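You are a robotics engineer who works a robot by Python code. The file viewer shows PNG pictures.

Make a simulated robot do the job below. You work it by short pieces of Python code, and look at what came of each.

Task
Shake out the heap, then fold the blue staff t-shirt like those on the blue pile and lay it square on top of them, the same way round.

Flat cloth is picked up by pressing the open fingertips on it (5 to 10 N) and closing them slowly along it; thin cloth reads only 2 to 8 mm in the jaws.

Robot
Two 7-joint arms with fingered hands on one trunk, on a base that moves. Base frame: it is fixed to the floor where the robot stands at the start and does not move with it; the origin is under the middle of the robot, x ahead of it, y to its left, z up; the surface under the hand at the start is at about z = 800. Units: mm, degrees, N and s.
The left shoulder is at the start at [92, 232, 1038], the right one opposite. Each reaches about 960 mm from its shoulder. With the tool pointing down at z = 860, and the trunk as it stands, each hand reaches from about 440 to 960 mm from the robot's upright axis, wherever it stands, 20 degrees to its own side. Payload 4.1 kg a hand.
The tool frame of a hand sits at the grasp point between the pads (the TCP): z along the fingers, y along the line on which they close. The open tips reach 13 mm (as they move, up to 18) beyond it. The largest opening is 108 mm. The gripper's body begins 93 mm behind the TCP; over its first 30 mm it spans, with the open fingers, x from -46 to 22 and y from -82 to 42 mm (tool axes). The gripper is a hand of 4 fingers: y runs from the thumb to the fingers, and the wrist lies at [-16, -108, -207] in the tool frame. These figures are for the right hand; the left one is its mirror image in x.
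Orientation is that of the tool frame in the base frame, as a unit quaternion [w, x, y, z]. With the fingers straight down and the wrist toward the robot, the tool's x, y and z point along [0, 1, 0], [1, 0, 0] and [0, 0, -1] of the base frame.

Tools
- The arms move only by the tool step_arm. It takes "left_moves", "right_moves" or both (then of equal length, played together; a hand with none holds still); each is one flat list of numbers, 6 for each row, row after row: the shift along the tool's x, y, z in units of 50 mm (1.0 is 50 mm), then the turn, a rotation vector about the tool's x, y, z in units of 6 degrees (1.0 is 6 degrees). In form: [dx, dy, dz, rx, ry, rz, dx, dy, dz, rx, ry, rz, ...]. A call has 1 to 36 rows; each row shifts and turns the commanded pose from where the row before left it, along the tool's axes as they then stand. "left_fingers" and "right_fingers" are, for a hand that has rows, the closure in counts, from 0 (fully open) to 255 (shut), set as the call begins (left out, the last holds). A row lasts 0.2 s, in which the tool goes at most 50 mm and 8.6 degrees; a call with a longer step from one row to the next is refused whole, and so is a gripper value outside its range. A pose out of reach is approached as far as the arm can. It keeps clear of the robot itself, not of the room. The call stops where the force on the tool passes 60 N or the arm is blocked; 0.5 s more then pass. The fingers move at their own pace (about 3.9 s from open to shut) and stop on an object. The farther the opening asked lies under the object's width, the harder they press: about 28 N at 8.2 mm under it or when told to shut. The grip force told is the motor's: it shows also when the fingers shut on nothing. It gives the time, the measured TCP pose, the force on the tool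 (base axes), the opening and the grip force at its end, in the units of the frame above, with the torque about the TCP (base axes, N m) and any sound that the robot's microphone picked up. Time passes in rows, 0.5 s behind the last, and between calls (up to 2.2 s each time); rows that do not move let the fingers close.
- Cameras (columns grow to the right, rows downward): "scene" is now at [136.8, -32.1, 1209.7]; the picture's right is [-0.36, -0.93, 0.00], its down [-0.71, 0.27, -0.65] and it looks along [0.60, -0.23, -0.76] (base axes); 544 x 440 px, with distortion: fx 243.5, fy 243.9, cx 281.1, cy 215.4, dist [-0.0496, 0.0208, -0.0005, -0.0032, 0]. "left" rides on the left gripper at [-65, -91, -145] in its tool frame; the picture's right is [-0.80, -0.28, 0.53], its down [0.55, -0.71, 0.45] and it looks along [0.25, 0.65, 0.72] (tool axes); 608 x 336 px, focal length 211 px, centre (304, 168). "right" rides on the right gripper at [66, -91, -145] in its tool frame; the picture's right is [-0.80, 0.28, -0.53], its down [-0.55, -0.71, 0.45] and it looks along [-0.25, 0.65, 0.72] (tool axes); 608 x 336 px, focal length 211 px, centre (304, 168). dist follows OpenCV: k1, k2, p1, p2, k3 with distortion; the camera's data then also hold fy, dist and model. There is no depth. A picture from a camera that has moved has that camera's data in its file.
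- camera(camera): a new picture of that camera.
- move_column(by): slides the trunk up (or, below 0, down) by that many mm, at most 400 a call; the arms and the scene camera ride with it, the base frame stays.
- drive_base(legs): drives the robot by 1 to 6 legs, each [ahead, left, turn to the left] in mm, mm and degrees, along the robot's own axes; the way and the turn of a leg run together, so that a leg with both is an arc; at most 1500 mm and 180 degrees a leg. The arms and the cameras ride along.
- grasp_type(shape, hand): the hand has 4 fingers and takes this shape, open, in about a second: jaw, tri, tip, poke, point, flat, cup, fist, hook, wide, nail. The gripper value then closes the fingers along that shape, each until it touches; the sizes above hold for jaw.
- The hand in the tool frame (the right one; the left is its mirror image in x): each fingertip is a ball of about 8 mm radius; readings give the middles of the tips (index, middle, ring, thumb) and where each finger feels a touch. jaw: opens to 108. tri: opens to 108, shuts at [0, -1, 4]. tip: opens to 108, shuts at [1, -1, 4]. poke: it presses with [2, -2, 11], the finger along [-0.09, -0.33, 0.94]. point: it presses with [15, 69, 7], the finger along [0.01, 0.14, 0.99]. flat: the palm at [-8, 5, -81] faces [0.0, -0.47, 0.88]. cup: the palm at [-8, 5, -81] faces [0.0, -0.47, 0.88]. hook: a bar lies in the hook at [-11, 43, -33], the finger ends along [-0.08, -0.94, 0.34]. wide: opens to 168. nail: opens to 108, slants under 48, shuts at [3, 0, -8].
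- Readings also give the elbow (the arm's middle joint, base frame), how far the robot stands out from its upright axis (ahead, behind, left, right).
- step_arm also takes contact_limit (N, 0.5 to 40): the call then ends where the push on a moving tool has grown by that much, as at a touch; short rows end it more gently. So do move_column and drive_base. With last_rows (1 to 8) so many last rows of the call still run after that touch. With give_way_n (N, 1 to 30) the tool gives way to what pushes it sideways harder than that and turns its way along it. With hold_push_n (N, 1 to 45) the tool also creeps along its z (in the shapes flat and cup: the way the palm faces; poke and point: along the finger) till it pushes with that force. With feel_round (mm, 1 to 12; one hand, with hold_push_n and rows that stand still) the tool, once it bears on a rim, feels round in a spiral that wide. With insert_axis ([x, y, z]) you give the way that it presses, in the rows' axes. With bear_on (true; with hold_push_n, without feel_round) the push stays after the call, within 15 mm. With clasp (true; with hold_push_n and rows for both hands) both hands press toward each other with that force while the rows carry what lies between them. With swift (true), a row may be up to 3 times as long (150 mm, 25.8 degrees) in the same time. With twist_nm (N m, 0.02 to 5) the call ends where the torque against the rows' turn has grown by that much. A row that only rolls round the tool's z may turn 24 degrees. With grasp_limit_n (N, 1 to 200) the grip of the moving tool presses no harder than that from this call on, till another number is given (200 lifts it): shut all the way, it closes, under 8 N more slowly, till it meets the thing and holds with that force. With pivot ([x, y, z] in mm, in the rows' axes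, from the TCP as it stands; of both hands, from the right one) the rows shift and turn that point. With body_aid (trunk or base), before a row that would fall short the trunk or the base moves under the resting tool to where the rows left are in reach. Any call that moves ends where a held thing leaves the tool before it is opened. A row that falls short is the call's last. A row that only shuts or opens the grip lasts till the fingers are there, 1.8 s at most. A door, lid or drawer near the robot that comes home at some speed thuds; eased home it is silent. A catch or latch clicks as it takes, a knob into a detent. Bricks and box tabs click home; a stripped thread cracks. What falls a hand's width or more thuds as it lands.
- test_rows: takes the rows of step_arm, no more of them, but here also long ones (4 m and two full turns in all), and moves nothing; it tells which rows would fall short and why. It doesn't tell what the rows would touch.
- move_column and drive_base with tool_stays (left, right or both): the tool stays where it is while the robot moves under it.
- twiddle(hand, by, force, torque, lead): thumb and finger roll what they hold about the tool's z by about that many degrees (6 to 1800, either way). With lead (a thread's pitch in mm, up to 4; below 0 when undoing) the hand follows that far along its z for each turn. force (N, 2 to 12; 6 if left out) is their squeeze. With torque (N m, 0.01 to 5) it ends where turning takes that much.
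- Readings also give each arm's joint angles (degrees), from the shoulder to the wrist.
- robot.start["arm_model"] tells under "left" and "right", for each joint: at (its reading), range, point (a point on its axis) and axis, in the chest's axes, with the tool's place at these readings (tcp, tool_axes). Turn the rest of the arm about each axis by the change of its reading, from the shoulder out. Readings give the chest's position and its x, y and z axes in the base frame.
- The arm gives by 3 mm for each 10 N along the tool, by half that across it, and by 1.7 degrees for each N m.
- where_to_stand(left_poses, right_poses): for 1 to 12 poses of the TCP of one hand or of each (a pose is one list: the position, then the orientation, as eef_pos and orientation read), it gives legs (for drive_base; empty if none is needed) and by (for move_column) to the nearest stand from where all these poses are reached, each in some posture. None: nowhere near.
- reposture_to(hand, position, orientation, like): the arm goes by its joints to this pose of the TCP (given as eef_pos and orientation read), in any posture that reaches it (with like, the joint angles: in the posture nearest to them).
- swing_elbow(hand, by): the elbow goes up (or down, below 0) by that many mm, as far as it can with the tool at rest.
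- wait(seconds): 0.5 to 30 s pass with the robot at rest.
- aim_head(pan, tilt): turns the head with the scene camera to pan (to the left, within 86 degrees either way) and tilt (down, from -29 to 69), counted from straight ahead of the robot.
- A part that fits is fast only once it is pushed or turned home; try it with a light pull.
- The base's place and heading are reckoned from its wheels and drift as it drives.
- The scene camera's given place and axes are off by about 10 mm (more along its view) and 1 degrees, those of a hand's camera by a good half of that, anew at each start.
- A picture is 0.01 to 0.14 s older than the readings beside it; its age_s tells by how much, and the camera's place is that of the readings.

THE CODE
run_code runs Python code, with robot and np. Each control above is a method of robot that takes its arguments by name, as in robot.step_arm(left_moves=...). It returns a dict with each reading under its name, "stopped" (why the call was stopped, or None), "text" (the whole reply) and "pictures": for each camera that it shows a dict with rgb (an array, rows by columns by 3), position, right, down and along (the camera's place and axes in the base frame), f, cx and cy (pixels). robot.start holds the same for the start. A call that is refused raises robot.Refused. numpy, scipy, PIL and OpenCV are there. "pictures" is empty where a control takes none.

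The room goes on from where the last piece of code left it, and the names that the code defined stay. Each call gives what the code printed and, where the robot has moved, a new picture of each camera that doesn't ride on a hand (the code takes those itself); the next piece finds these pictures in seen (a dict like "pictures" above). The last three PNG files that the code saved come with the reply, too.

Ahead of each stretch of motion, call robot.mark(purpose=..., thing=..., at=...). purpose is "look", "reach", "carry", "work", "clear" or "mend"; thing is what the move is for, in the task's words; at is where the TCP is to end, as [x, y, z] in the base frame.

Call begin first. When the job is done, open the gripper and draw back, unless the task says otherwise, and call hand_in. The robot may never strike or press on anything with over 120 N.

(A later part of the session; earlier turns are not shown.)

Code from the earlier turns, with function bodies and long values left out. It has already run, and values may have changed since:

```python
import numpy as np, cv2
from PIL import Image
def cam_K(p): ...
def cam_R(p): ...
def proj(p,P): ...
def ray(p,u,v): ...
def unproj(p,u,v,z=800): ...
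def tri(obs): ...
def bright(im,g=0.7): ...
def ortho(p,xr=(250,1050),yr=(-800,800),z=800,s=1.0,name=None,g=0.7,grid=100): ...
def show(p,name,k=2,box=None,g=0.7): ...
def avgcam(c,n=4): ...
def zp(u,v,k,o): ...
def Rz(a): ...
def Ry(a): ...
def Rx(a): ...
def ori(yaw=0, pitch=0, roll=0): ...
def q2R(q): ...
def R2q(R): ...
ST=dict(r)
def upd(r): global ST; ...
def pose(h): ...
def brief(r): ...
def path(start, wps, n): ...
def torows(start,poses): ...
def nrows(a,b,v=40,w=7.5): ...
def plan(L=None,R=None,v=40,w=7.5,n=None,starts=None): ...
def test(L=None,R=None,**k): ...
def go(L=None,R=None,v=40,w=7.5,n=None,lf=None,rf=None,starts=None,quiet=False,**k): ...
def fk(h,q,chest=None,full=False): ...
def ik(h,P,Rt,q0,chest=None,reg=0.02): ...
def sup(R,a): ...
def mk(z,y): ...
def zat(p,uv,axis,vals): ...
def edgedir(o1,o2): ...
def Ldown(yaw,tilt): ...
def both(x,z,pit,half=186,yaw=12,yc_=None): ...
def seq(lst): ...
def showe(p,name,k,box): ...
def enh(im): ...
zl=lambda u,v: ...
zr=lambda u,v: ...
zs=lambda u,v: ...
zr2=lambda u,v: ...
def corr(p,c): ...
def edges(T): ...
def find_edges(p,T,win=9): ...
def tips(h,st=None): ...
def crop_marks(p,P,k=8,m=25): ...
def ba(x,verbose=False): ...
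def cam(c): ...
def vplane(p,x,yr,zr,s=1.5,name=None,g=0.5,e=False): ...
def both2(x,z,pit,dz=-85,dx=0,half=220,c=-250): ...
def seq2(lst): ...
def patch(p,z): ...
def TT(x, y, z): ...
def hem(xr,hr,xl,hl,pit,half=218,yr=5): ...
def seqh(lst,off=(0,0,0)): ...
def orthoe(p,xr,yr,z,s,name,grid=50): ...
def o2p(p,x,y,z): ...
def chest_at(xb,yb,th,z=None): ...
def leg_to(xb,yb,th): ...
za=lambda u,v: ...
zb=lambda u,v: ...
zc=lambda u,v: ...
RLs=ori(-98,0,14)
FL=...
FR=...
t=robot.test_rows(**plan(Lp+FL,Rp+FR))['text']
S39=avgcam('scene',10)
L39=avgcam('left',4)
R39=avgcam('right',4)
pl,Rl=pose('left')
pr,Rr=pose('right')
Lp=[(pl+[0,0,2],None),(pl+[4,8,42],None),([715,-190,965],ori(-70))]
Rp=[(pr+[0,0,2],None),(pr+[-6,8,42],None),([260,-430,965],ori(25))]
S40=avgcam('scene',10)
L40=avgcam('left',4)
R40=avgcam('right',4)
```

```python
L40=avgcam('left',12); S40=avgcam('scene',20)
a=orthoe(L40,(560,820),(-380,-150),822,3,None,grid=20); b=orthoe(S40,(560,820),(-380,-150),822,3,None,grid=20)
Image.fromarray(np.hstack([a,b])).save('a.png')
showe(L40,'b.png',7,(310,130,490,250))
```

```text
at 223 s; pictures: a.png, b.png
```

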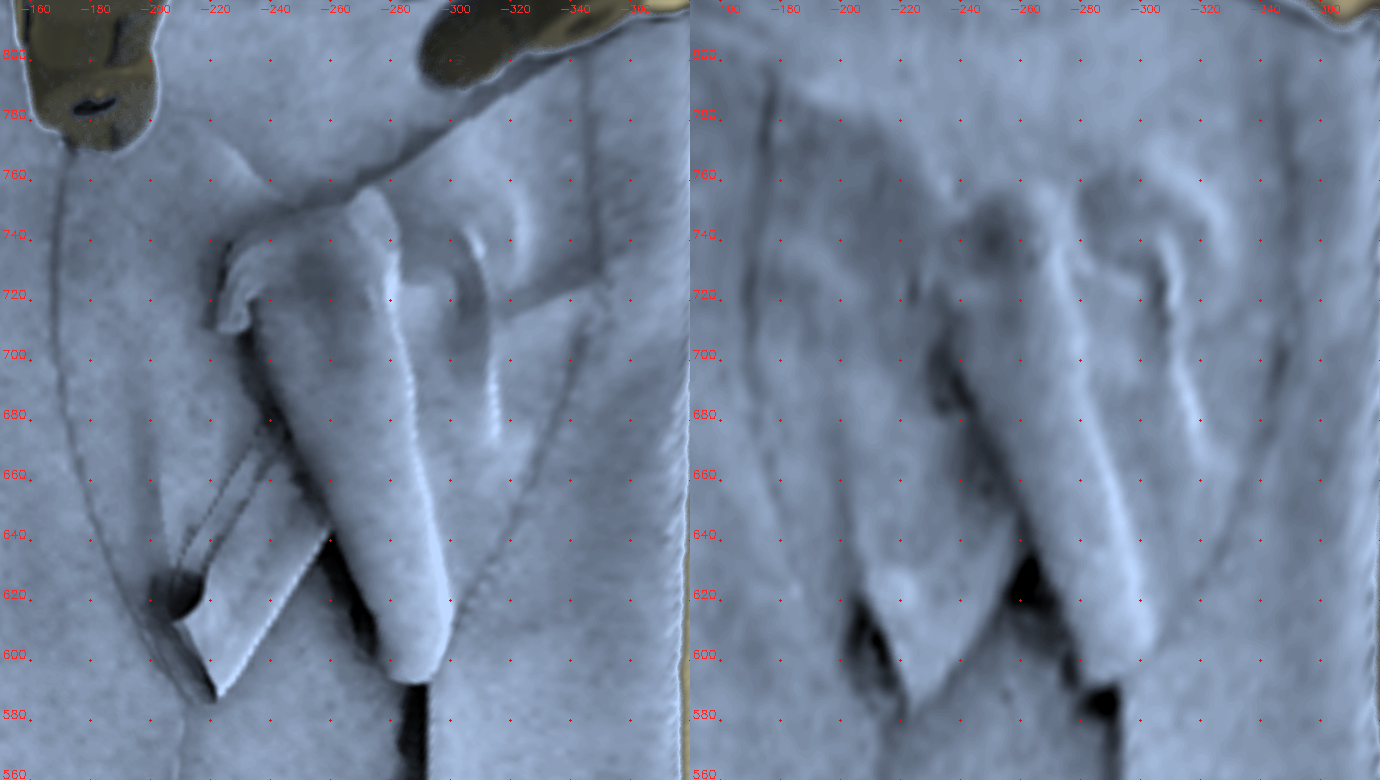

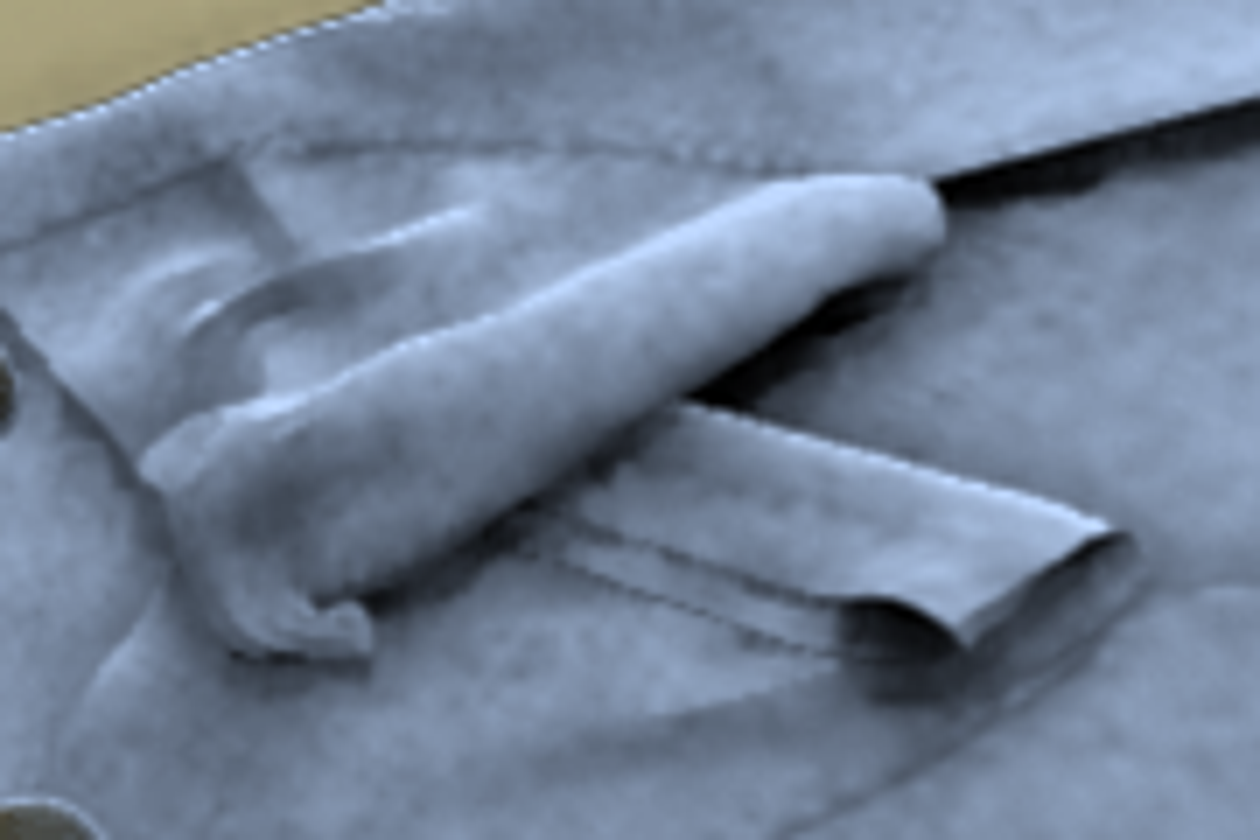

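```python
robot.mark(purpose='reach',thing='the hem end of the folded strip',at=[215,-105,820])
r=upd(robot.drive_base(legs=[leg_to(-235,-222,-4.5)])); brief(r)
upd(robot.aim_head(pan=0,tilt=46))
S41=avgcam('scene',10); orthoe(S41,(130,900),(-520,30),808,1.4,'c.png')
```

```text
t 225.8 stopped None
left [405.0, 255.8, 964.7] z [ 0. -0. -1.] y [ 0.87 -0.5   0.  ] F [-0.3, 1.0, 0.3] w 44.9 g 0.0 J [17.3, 72.6, -10.8, 101.8, 79.7, -62.3, -7.1] elb [-23.0, 367.0, 1134.0]
right [211.1, -221.5, 963.3] z [-0. -0. -1.] y [ 0.42  0.91 -0.  ] F [1.8, 0.5, 1.0] w 45.6 g 0.1 J [37.6, 23.8, -45.0, 136.5, 46.9, -93.3, 17.5] elb [75.0, -583.0, 968.0]
   trunk travel left (down, up): [-741.0, 199.0]
   robot x, y, heading: [-234.6, -216.3, -3.9]
   chest position: [-231.4, -215.6, 1233.8]
at 227 s; pictures: scene, c.png
```

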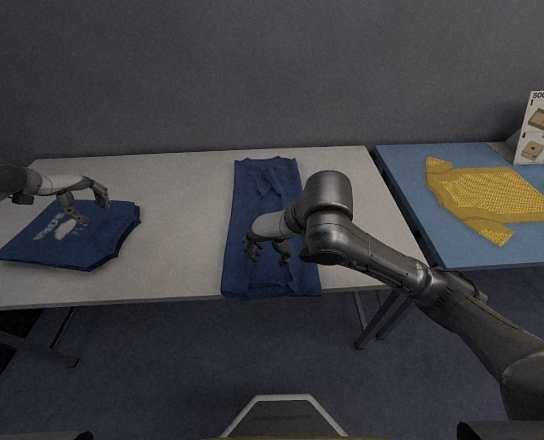

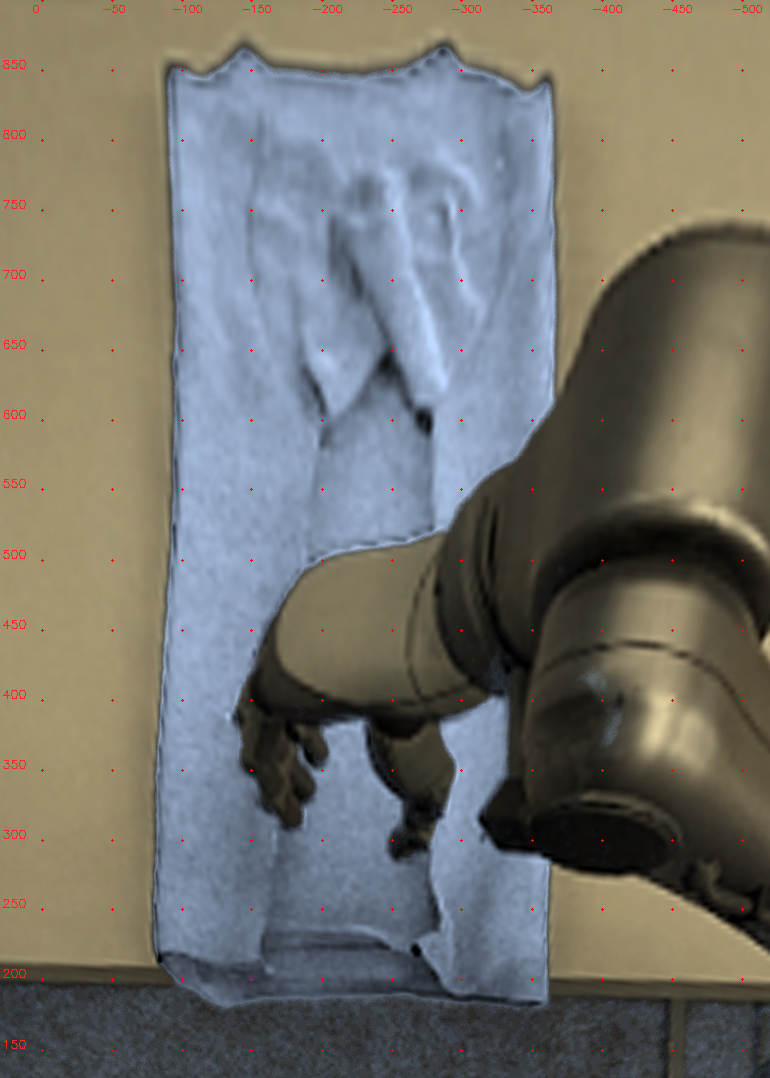

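```python
Lp=[([290,20,945],ori(-40)),([228,-95,880],ori(-45))]
Rp=[([208,-310,930],ori(50)),([205,-346,880],ori(45))]
t=robot.test_rows(**plan(Lp,Rp))['text']; print(t)
if 'every row' in t:
    r=go(Lp,Rp,v=[38,30],lf=135,rf=135)
    L42=avgcam('left',6); show(L42,'a.png',3.6,(220,60,580,336),g=0.5)
    R42=avgcam('right',6); show(R42,'b.png',3.6,(60,60,420,336),g=0.5)
    S42=avgcam('scene',12)
    a=ortho(L42,(150,300),(-220,-50),812,3.6,g=0.5,grid=20); b=ortho(R42,(150,300),(-400,-230),812,3.6,g=0.5,grid=20)
    c=ortho(S42,(150,300),(-220,-50),812,3.6,g=0.5,grid=20); d=ortho(S42,(150,300),(-400,-230),812,3.6,g=0.5,grid=20)
    Image.fromarray(np.vstack([np.hstack([a,b]),np.hstack([c,d])])).save('c.png')
```

```text
every row is in reach
left fingertips at the last pose, as now bent (base frame): [[244.0, -123.0, 876.0], [257.0, -110.0, 876.0], [269.0, -97.0, 880.0], [209.0, -72.0, 877.0]]
right fingertips at the last pose, as now bent (base frame): [[221.0, -319.0, 876.0], [233.0, -331.0, 876.0], [247.0, -343.0, 881.0], [186.0, -370.0, 877.0]]
t 230.6 stopped None
left [228.2, -95.8, 880.2] z [ 0.  0. -1.] y [ 0.71 -0.7   0.  ] F [-1.1, 1.6, -1.0] w 49.9 g 0.0 J [16.0, 46.9, -41.3, 141.4, 31.1, -77.1, 28.1] elb [-8.0, 267.0, 977.0]
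right [206.1, -346.2, 880.7] z [-0. -0. -1.] y [ 0.71  0.71 -0.  ] F [-1.2, 0.7, -0.3] w 49.9 g 0.1 J [17.0, 35.1, -40.5, 139.8, 31.7, -84.8, 18.5] elb [-57.0, -666.0, 932.0]
   left joints allow a turn about the tool's z of: [280.0, -80.0]
   right joints allow a turn about the tool's z of: [80.0, -280.0]
   trunk travel left (down, up): [-741.0, 199.0]
   robot x, y, heading: [-234.5, -216.3, -3.9]
   chest position: [-231.7, -217.0, 1233.9]
at 231 s; pictures: scene, a.png, b.png, c.png
```

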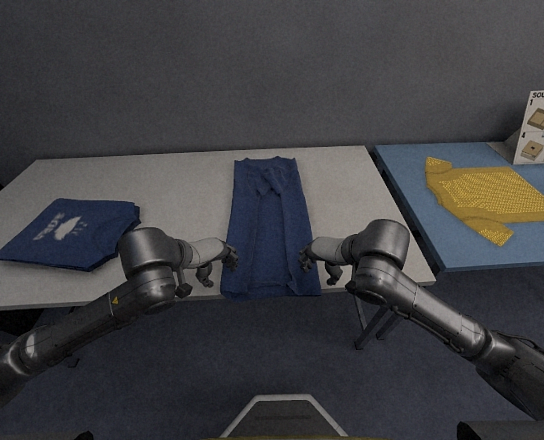

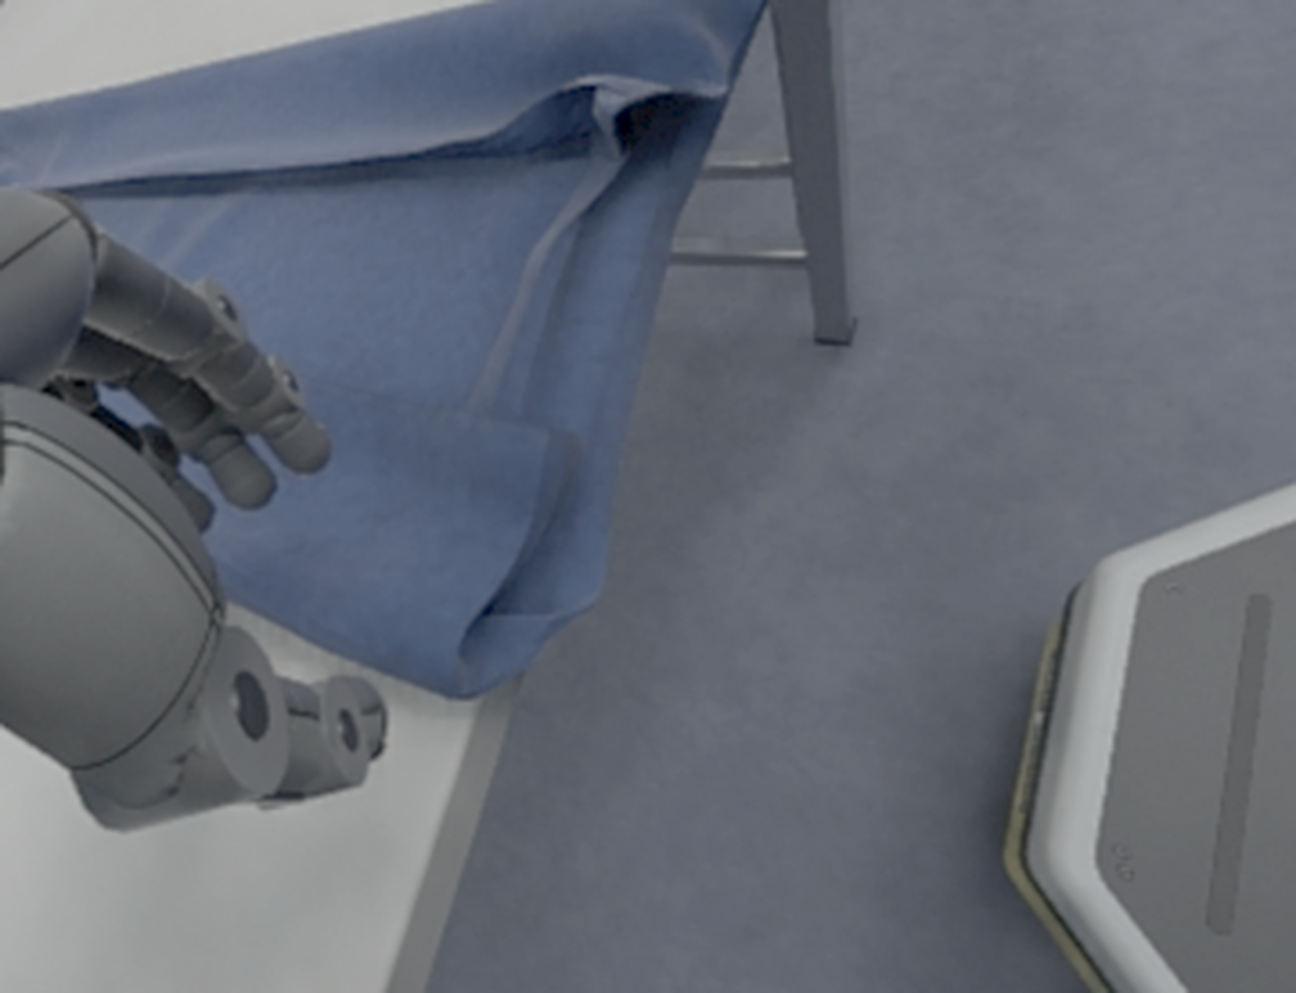

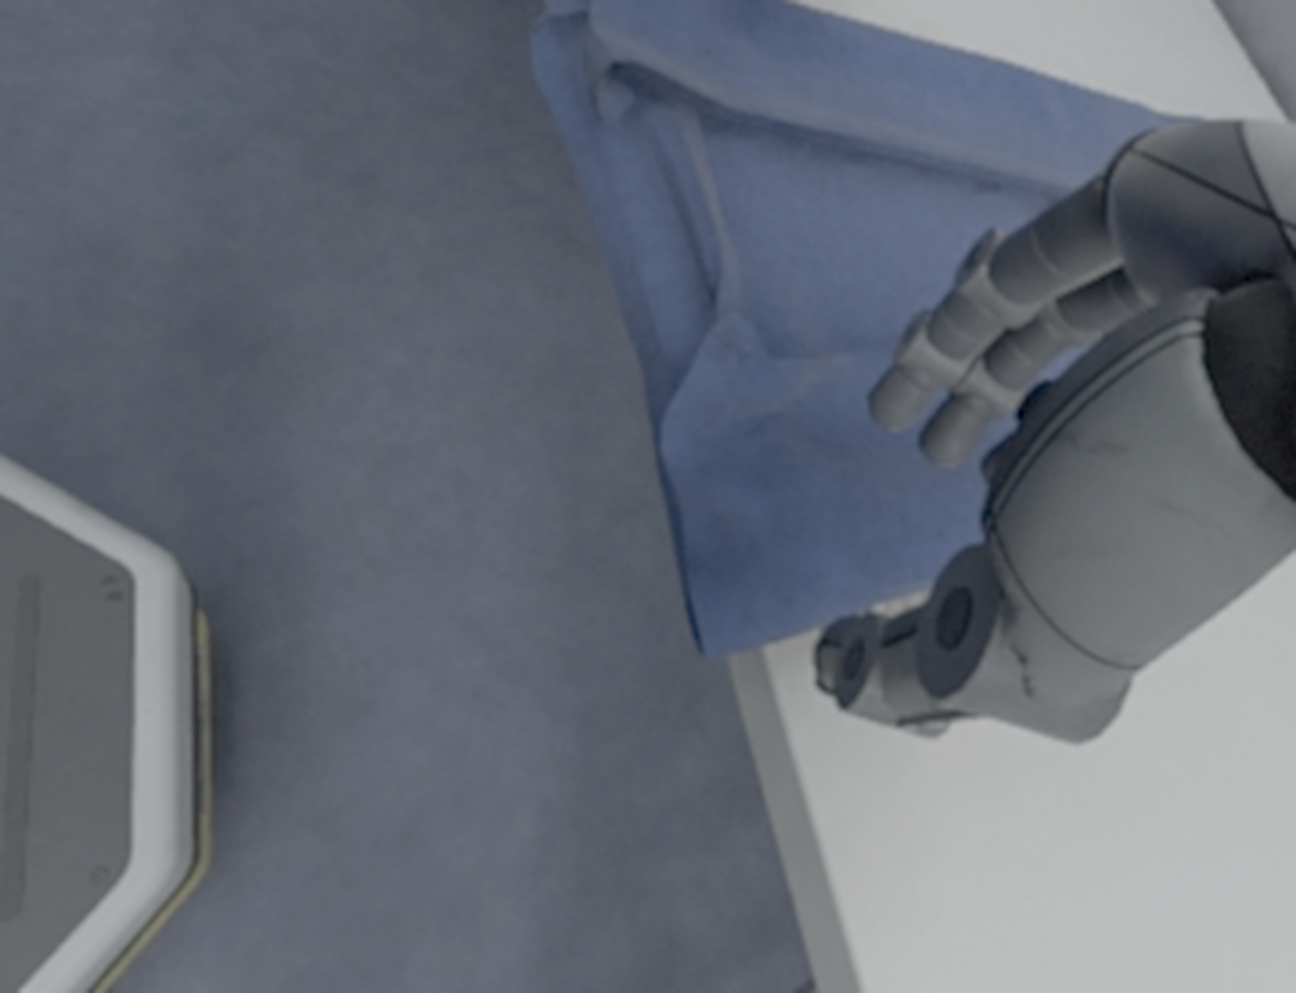

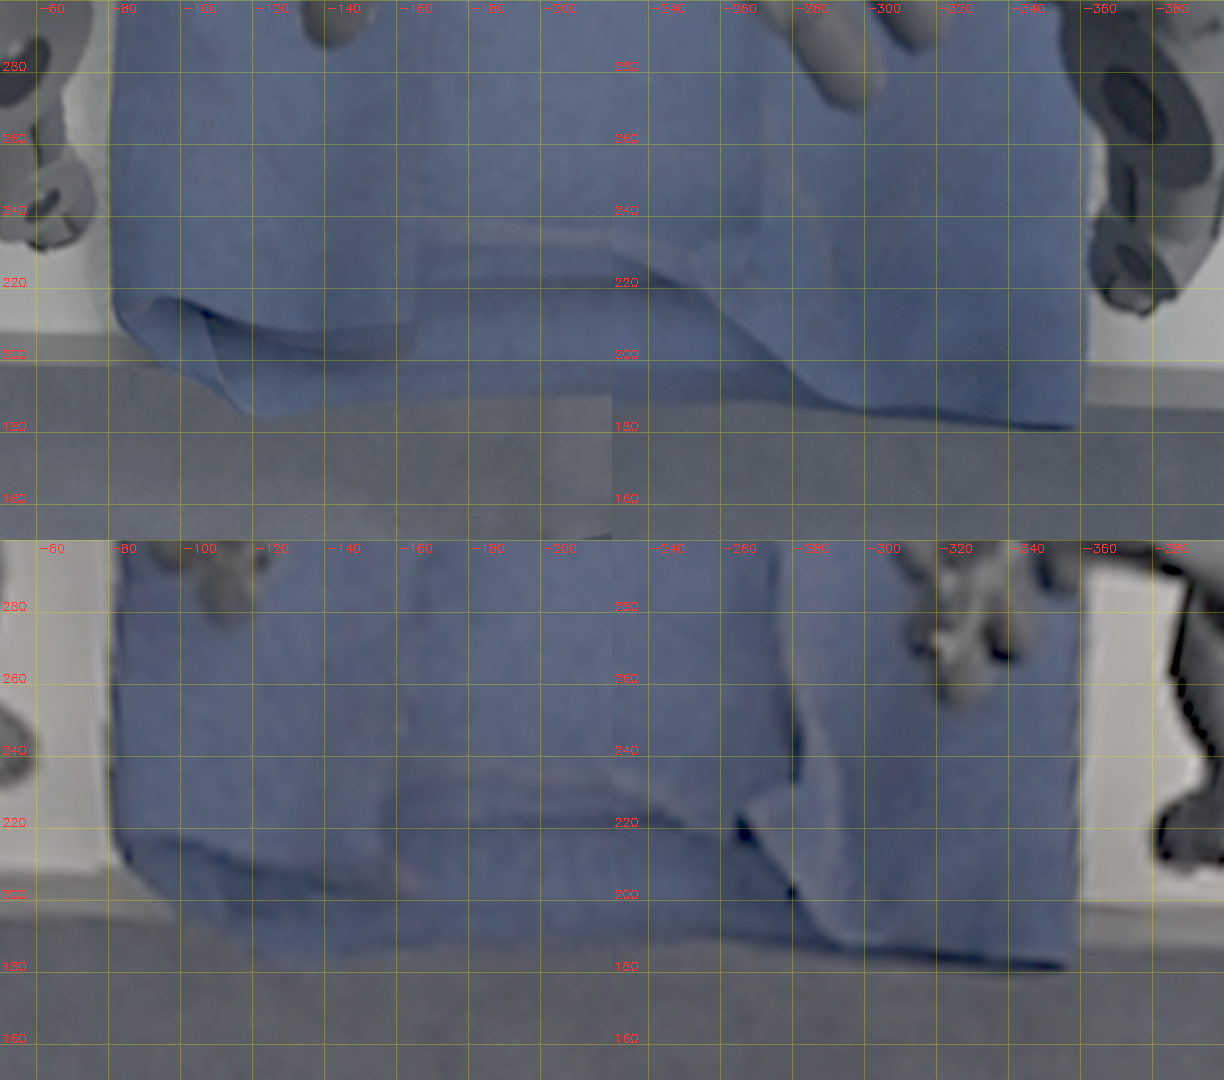

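```python
print(ST.keys())
s=avgcam('scene',3)
show(s,'s.png',2)
orthoe(s,(100,1000),(-550,100),803,1.2,'o.png',50)
```

```text
dict_keys(['stopped', 'text', 'time', 'left_eef_pos', 'left_orientation', 'left_wrist_force', 'left_torque', 'left_gripper_width', 'left_finger_force', 'left_shape', 'left_fingertips', 'left_joint angles', 'left_elbow', 'right_eef_pos', 'right_orientation', 'right_wrist_force', 'right_torque', 'right_gripper_width', 'right_finger_force', 'right_shape', 'right_fingertips', 'right_joint angles', 'right_elbow', 'trunk travel left (down, up)', 'robot x, y, heading', 'stands out', 'chest position', 'chest axes', 'head pan, tilt', 'pictures', "right joints allow a turn about the tool's z of", 'right_touch', 'stopped in row 8 (right hand)', 'left_mean force', 'right_mean force', "left joints allow a turn about the tool's z of"])
at 231 s; pictures: s.png, o.png
```

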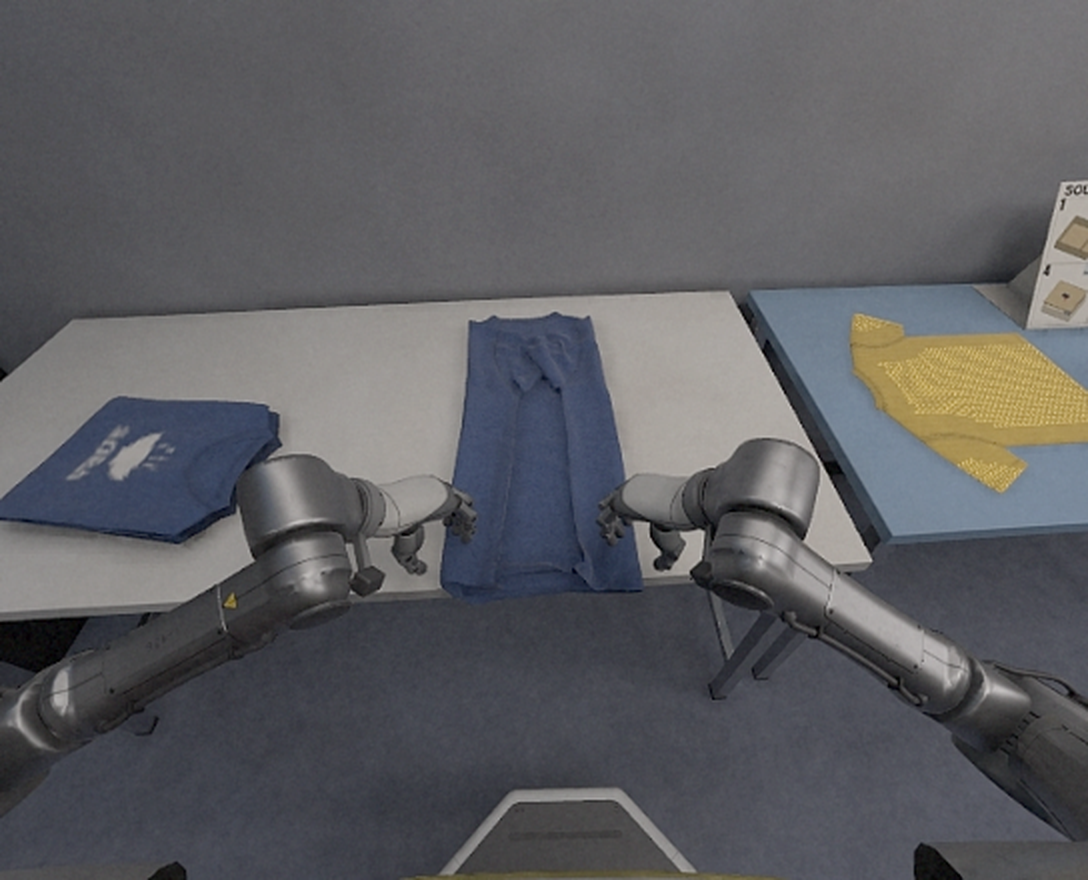

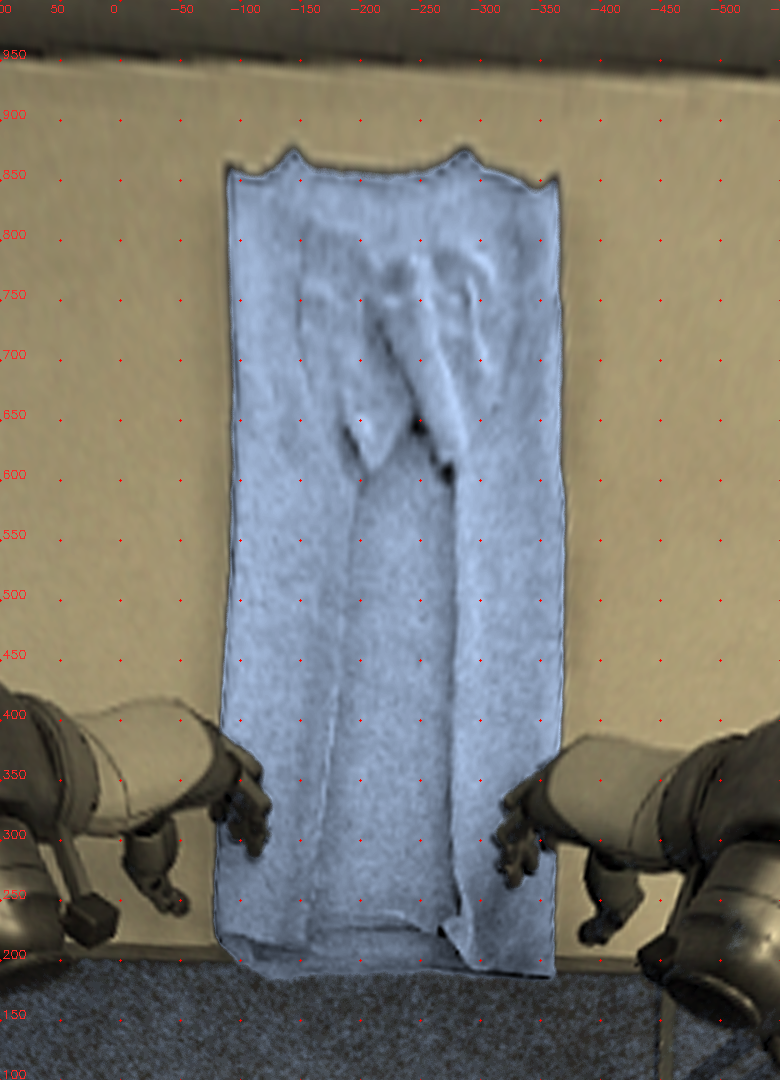

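```python
l=avgcam('left',3); r_=avgcam('right',3)
showe(l,'l.png',2,(0,0,608,336)); showe(r_,'r.png',2,(0,0,608,336))
a=orthoe(l,(140,340),(-240,0),803,3,None,20); b=orthoe(r_,(140,340),(-440,-200),803,3,None,20)
Image.fromarray(np.hstack([a,b])).save('o.png')
print(ST['text'])
```

```text
time: 230.6
left_eef_pos: [228.2, -95.8, 880.2]
left_orientation: [0.0, 0.923, 0.384, 0.001]
left_wrist_force: [-1.1, 1.6, -1.0]
left_torque: [-0.27, -0.08, 0.0]
left_gripper_width: 49.9
left_finger_force: 0.0
left_shape: jaw
left_fingertips: [[-9.0, 32.9, 4.2], [10.0, 33.2, 4.1], [27.2, 32.6, 0.5], [2.8, -32.8, 3.0]]
left_joint angles: [16.0, 46.9, -41.3, 141.4, 31.1, -77.1, 28.1]
left_elbow: [-8.0, 267.0, 977.0]
right_eef_pos: [206.1, -346.2, 880.7]
right_orientation: [0.0, 0.384, 0.924, -0.001]
right_wrist_force: [-1.2, 0.7, -0.3]
right_torque: [-0.08, -0.07, 0.06]
right_gripper_width: 49.9
right_finger_force: 0.1
right_shape: jaw
right_fingertips: [[8.2, 33.5, 5.1], [-9.0, 34.1, 3.3], [-29.0, 32.6, -0.5], [-3.1, -33.1, 3.2]]
right_joint angles: [17.0, 35.1, -40.5, 139.8, 31.7, -84.8, 18.5]
right_elbow: [-57.0, -666.0, 932.0]
left joints allow a turn about the tool's z of: [280.0, -80.0]
right joints allow a turn about the tool's z of: [80.0, -280.0]
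trunk travel left (down, up): [-741.0, 199.0]
robot x, y, heading: [-234.5, -216.3, -3.9]
stands out: [530.0, 290.0, 580.0, 520.0]
chest position: [-231.7, -217.0, 1233.9]
chest axes: [[0.9977, -0.0681, -0.0027], [0.0681, 0.9977, -0.0004], [0.0028, 0.0002, 1.0]]
head pan, tilt: [0.1, 46.1]
at 231 s; pictures: l.png, r.png, o.png
```

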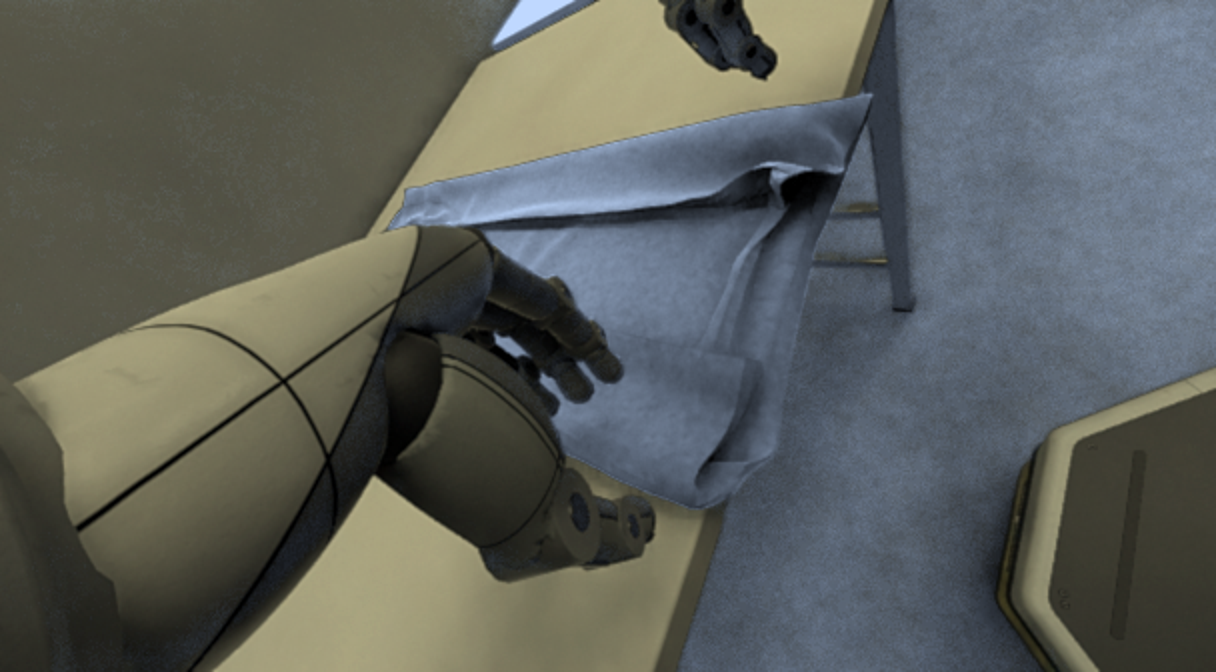

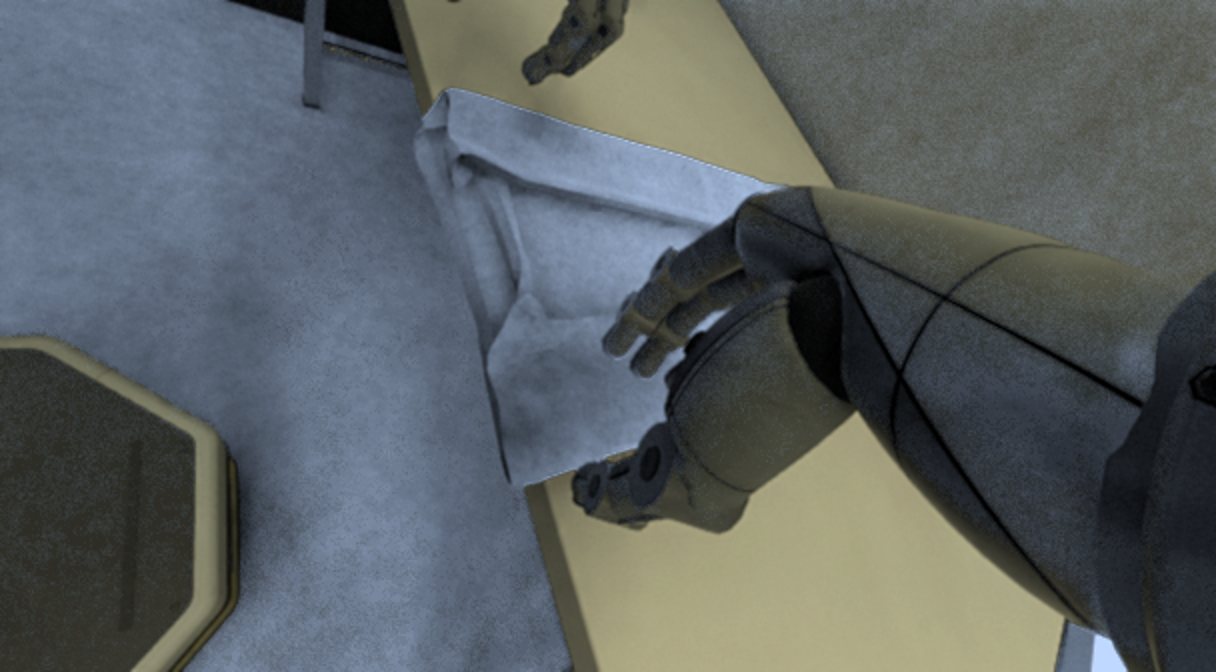

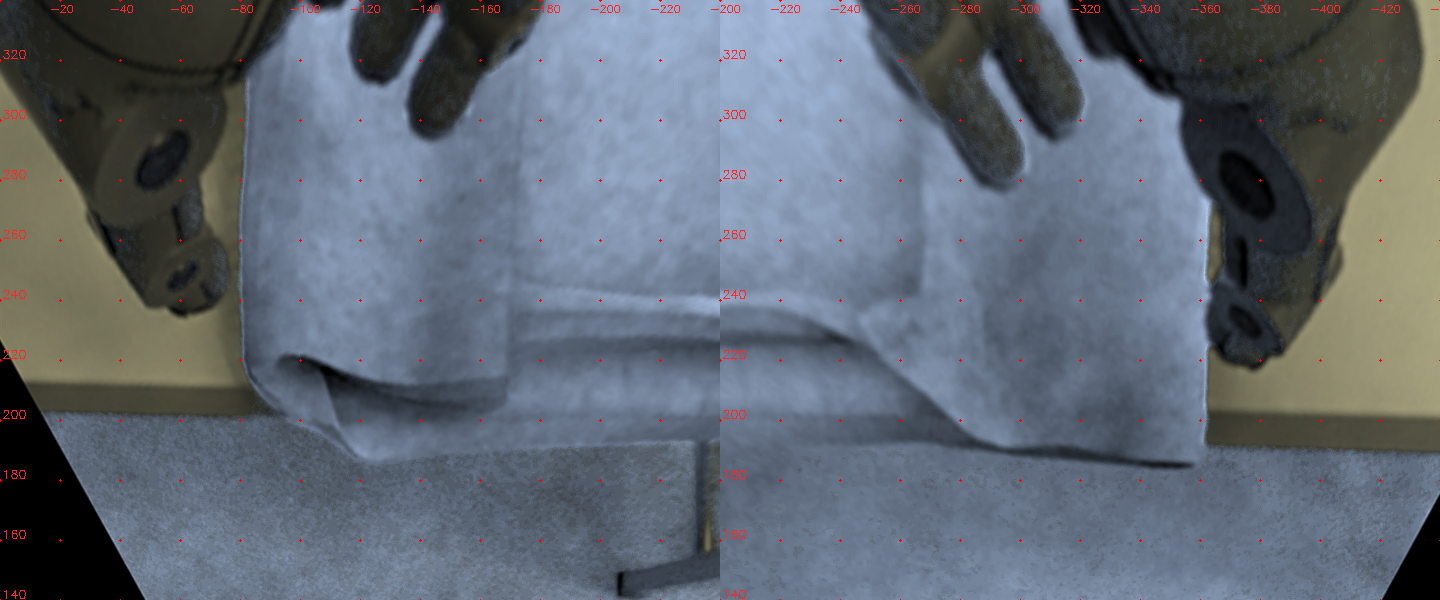

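```python
L0=np.array([228,-94,819.]); R0=np.array([211,-349,819.])
a=plan(L=[(L0,ori(-50)),(L0+[50,0,60],ori(-40)),(L0+[215,0,245],ori(0))],R=[(R0,ori(50)),(R0+[50,0,60],ori(40)),(R0+[215,0,245],ori(0))])
print(robot.test_rows(**a)['text'])
# descent as seen from the present base (base will be 200 further on)
for pit in (0,-15,-30):
    a=plan(L=[(L0+[215,0,245],ori(0)),((795-200,-100,830),ori(0,pit))],R=[(R0+[215,0,245],ori(0)),((811-200,-350,830),ori(0,pit))])
    print(pit,robot.test_rows(**a)['text'])
```

```text
every row is in reach
left fingertips at the last pose, as now bent (base frame): [[476.0, -103.0, 1060.0], [476.0, -84.0, 1060.0], [476.0, -66.0, 1064.0], [410.0, -91.0, 1061.0]]
right fingertips at the last pose, as now bent (base frame): [[459.0, -340.0, 1060.0], [459.0, -357.0, 1060.0], [459.0, -376.0, 1064.0], [393.0, -351.0, 1061.0]]
0 every row is in reach
left fingertips at the last pose, as now bent (base frame): [[628.0, -110.0, 826.0], [628.0, -91.0, 826.0], [628.0, -73.0, 830.0], [562.0, -98.0, 827.0]]
right fingertips at the last pose, as now bent (base frame): [[644.0, -340.0, 826.0], [644.0, -357.0, 826.0], [644.0, -376.0, 830.0], [578.0, -351.0, 827.0]]
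-15 right hand would fall short: row 16 (row 16: the arm is stretched; short by 23.0 mm and 1.0 degrees; the last pose is in reach with the trunk moved by -150.0 mm; with body_aid the robot looks for a place from which the rows are in reach)
left fingertips at the last pose, as now bent (base frame): [[626.0, -110.0, 818.0], [626.0, -91.0, 818.0], [627.0, -73.0, 821.0], [562.0, -98.0, 836.0]]
right fingertips at the last pose, as now bent (base frame): [[642.0, -340.0, 818.0], [642.0, -357.0, 818.0], [643.0, -376.0, 822.0], [578.0, -351.0, 836.0]]
-30 left hand would fall short: row 16 (row 16: the arm is stretched; short by 31.0 mm and 3.0 degrees; no clear posture reaches the last pose from here; it does with the base 100.0 mm ahead and 0.0 to the left; it does with the tool turned by [0.0, -30.0, 0.0] degrees about the base axes; with body_aid the robot looks for a place from which the rows are in reach)
right hand would fall short: row 15, 16 (row 15: the arm is stretched; short by 33.0 mm and 3.0 degrees; no clear posture reaches the last pose from here; it does with the base 200.0 mm ahead and 0.0 to the left; with body_aid the robot looks for a place from which the rows are in reach)
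left fingertips at the last pose, as now bent (base frame): [[622.0, -110.0, 810.0], [622.0, -91.0, 810.0], [624.0, -73.0, 813.0], [565.0, -98.0, 844.0]]
right fingertips at the last pose, as now bent (base frame): [[638.0, -340.0, 810.0], [638.0, -357.0, 810.0], [640.0, -376.0, 814.0], [581.0, -351.0, 844.0]]
at 231 s; pictures: scene
```

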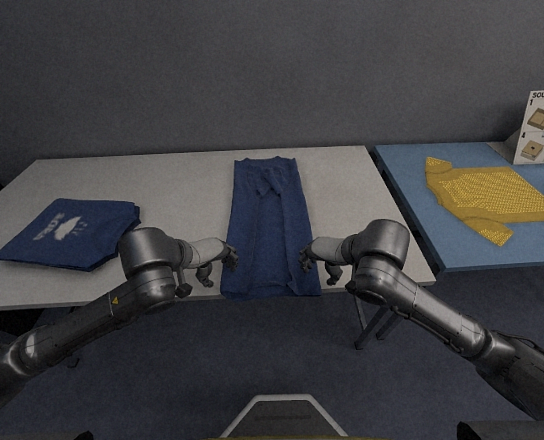

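```python
robot.mark(purpose='reach',thing='hem corners of the blue staff t-shirt',at=[211,-349,816])
go(L=[(L0+[0,0,14],ori(-50)),(L0,ori(-50))],R=[(R0+[0,0,14],ori(50)),(R0,ori(50))],n=[3,2],lf=152,rf=152)
r=upd(robot.step_arm(left_moves=[0]*6*5,right_moves=[0]*6*5,left_fingers=255,right_fingers=255,hold_push_n=5)); brief(r)
l=cam('left'); r_=cam('right')
showe(l,'l.png',3,(200,100,480,336)); showe(r_,'r.png',3,(130,100,410,336))
```

```text
t 232.0 stopped None
left [228.0, -94.1, 819.5] z [-0.  0. -1.] y [ 0.64 -0.77 -0.  ] F [-1.4, 3.1, 2.9] w 44.6 g 0.1 J [12.5, 46.8, -44.3, 134.1, 30.6, -67.0, 19.3] elb [-30.0, 269.0, 969.0]
right [210.5, -348.8, 819.3] z [ 0.  0. -1.] y [0.64 0.77 0.  ] F [0.8, -0.8, 0.9] w 44.4 g 0.2 J [13.5, 36.2, -42.9, 132.0, 32.3, -73.8, 9.0] elb [-82.0, -672.0, 928.0]
   left joints allow a turn about the tool's z of: [270.0, -110.0]
   right joints allow a turn about the tool's z of: [100.0, -270.0]
   trunk travel left (down, up): [-741.0, 199.0]
   robot x, y, heading: [-234.5, -216.2, -3.9]
   chest position: [-232.3, -217.2, 1233.9]
t 235.9 stopped None
left [228.1, -94.1, 819.4] z [-0.  0. -1.] y [ 0.64 -0.77 -0.  ] F [0.2, 3.8, 4.5] w 0.0 g 27.8 J [12.5, 46.7, -44.3, 134.1, 30.5, -67.0, 19.3] elb [-30.0, 269.0, 969.0]
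right [211.5, -348.4, 815.3] z [ 0.  0. -1.] y [0.64 0.77 0.  ] F [-0.6, -1.8, 4.8] w 0.0 g 28.6 J [13.4, 36.0, -43.0, 131.4, 32.1, -73.1, 8.6] elb [-83.0, -671.0, 927.0]
   left_mean force: [0.09, 3.65, 4.82]
   right_mean force: [-0.91, -1.75, 4.9]
   left joints allow a turn about the tool's z of: [270.0, -110.0]
   right joints allow a turn about the tool's z of: [110.0, -270.0]
   trunk travel left (down, up): [-741.0, 199.0]
   robot x, y, heading: [-234.5, -216.2, -3.9]
   chest position: [-232.4, -217.2, 1233.9]
at 236 s; pictures: scene, l.png, r.png
```

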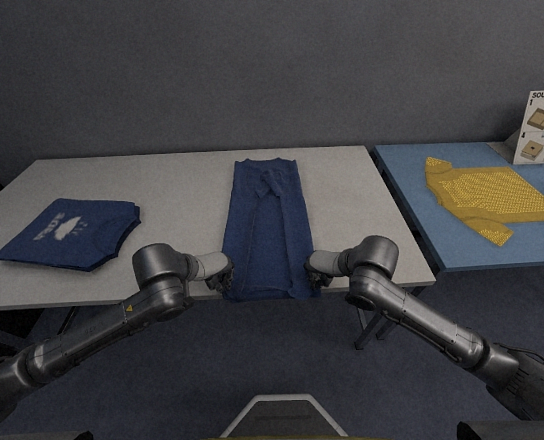

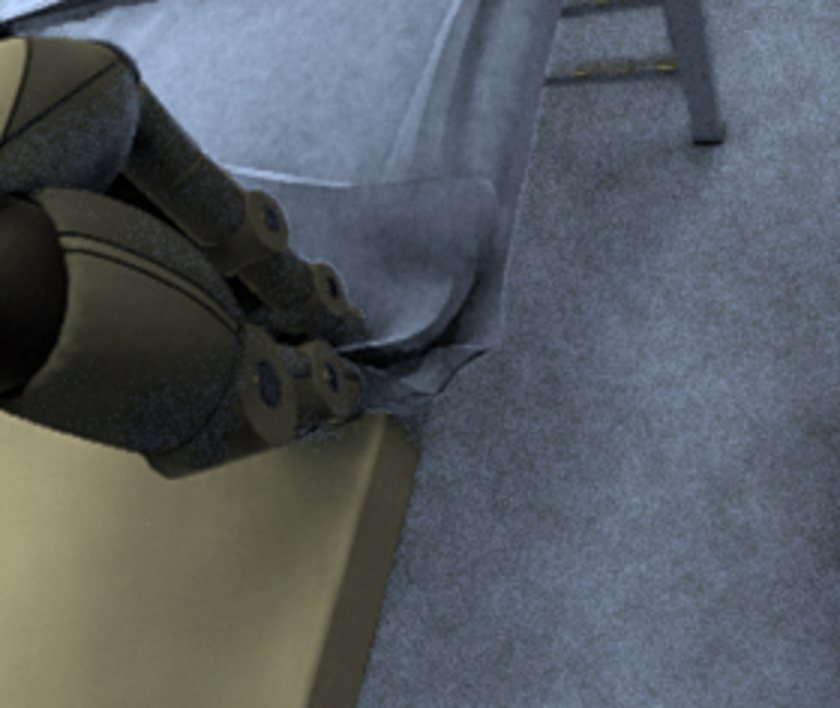

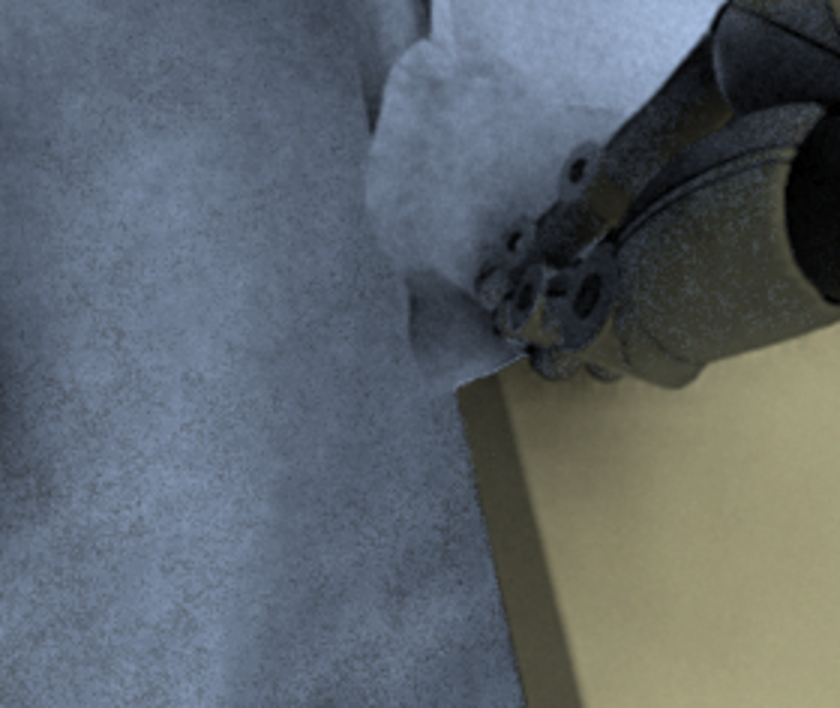

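```python
robot.mark(purpose='work',thing='fold the blue staff t-shirt in half, hem to collar',at=[808,-352,828])
go(L=[((240,-93,850),ori(-46)),((335,-93,950),ori(-22))],R=[((223,-349,850),ori(46)),((318,-350,950),ori(22))],n=[3,6])
s=cam('scene'); l=cam('left'); r_=cam('right')
showe(s,'s.png',4,(150,130,400,330)); showe(l,'l.png',2,(0,0,608,336)); showe(r_,'r.png',2,(0,0,608,336))
```

```text
t 238.4 stopped None
left [335.3, -92.6, 948.9] z [-0.  0. -1.] y [ 0.93 -0.37 -0.  ] F [-2.1, 2.1, 0.1] w 0.0 g 27.8 J [30.2, 40.0, -35.7, 132.1, 30.8, -92.7, 44.5] elb [79.0, 215.0, 991.1]
right [317.9, -350.2, 948.4] z [-0. -0. -1.] y [ 0.93  0.37 -0.  ] F [0.2, 0.2, -1.0] w 0.0 g 3.1 J [31.6, 27.2, -35.3, 128.7, 27.3, -97.4, 35.0] elb [41.0, -613.0, 955.0]
   left joints allow a turn about the tool's z of: [240.0, -40.0]
   right joints allow a turn about the tool's z of: [30.0, -230.0]
   trunk travel left (down, up): [-741.0, 199.0]
   robot x, y, heading: [-234.5, -216.2, -3.9]
   chest position: [-230.4, -217.1, 1233.8]
at 239 s; pictures: scene, s.png, l.png, r.png
```

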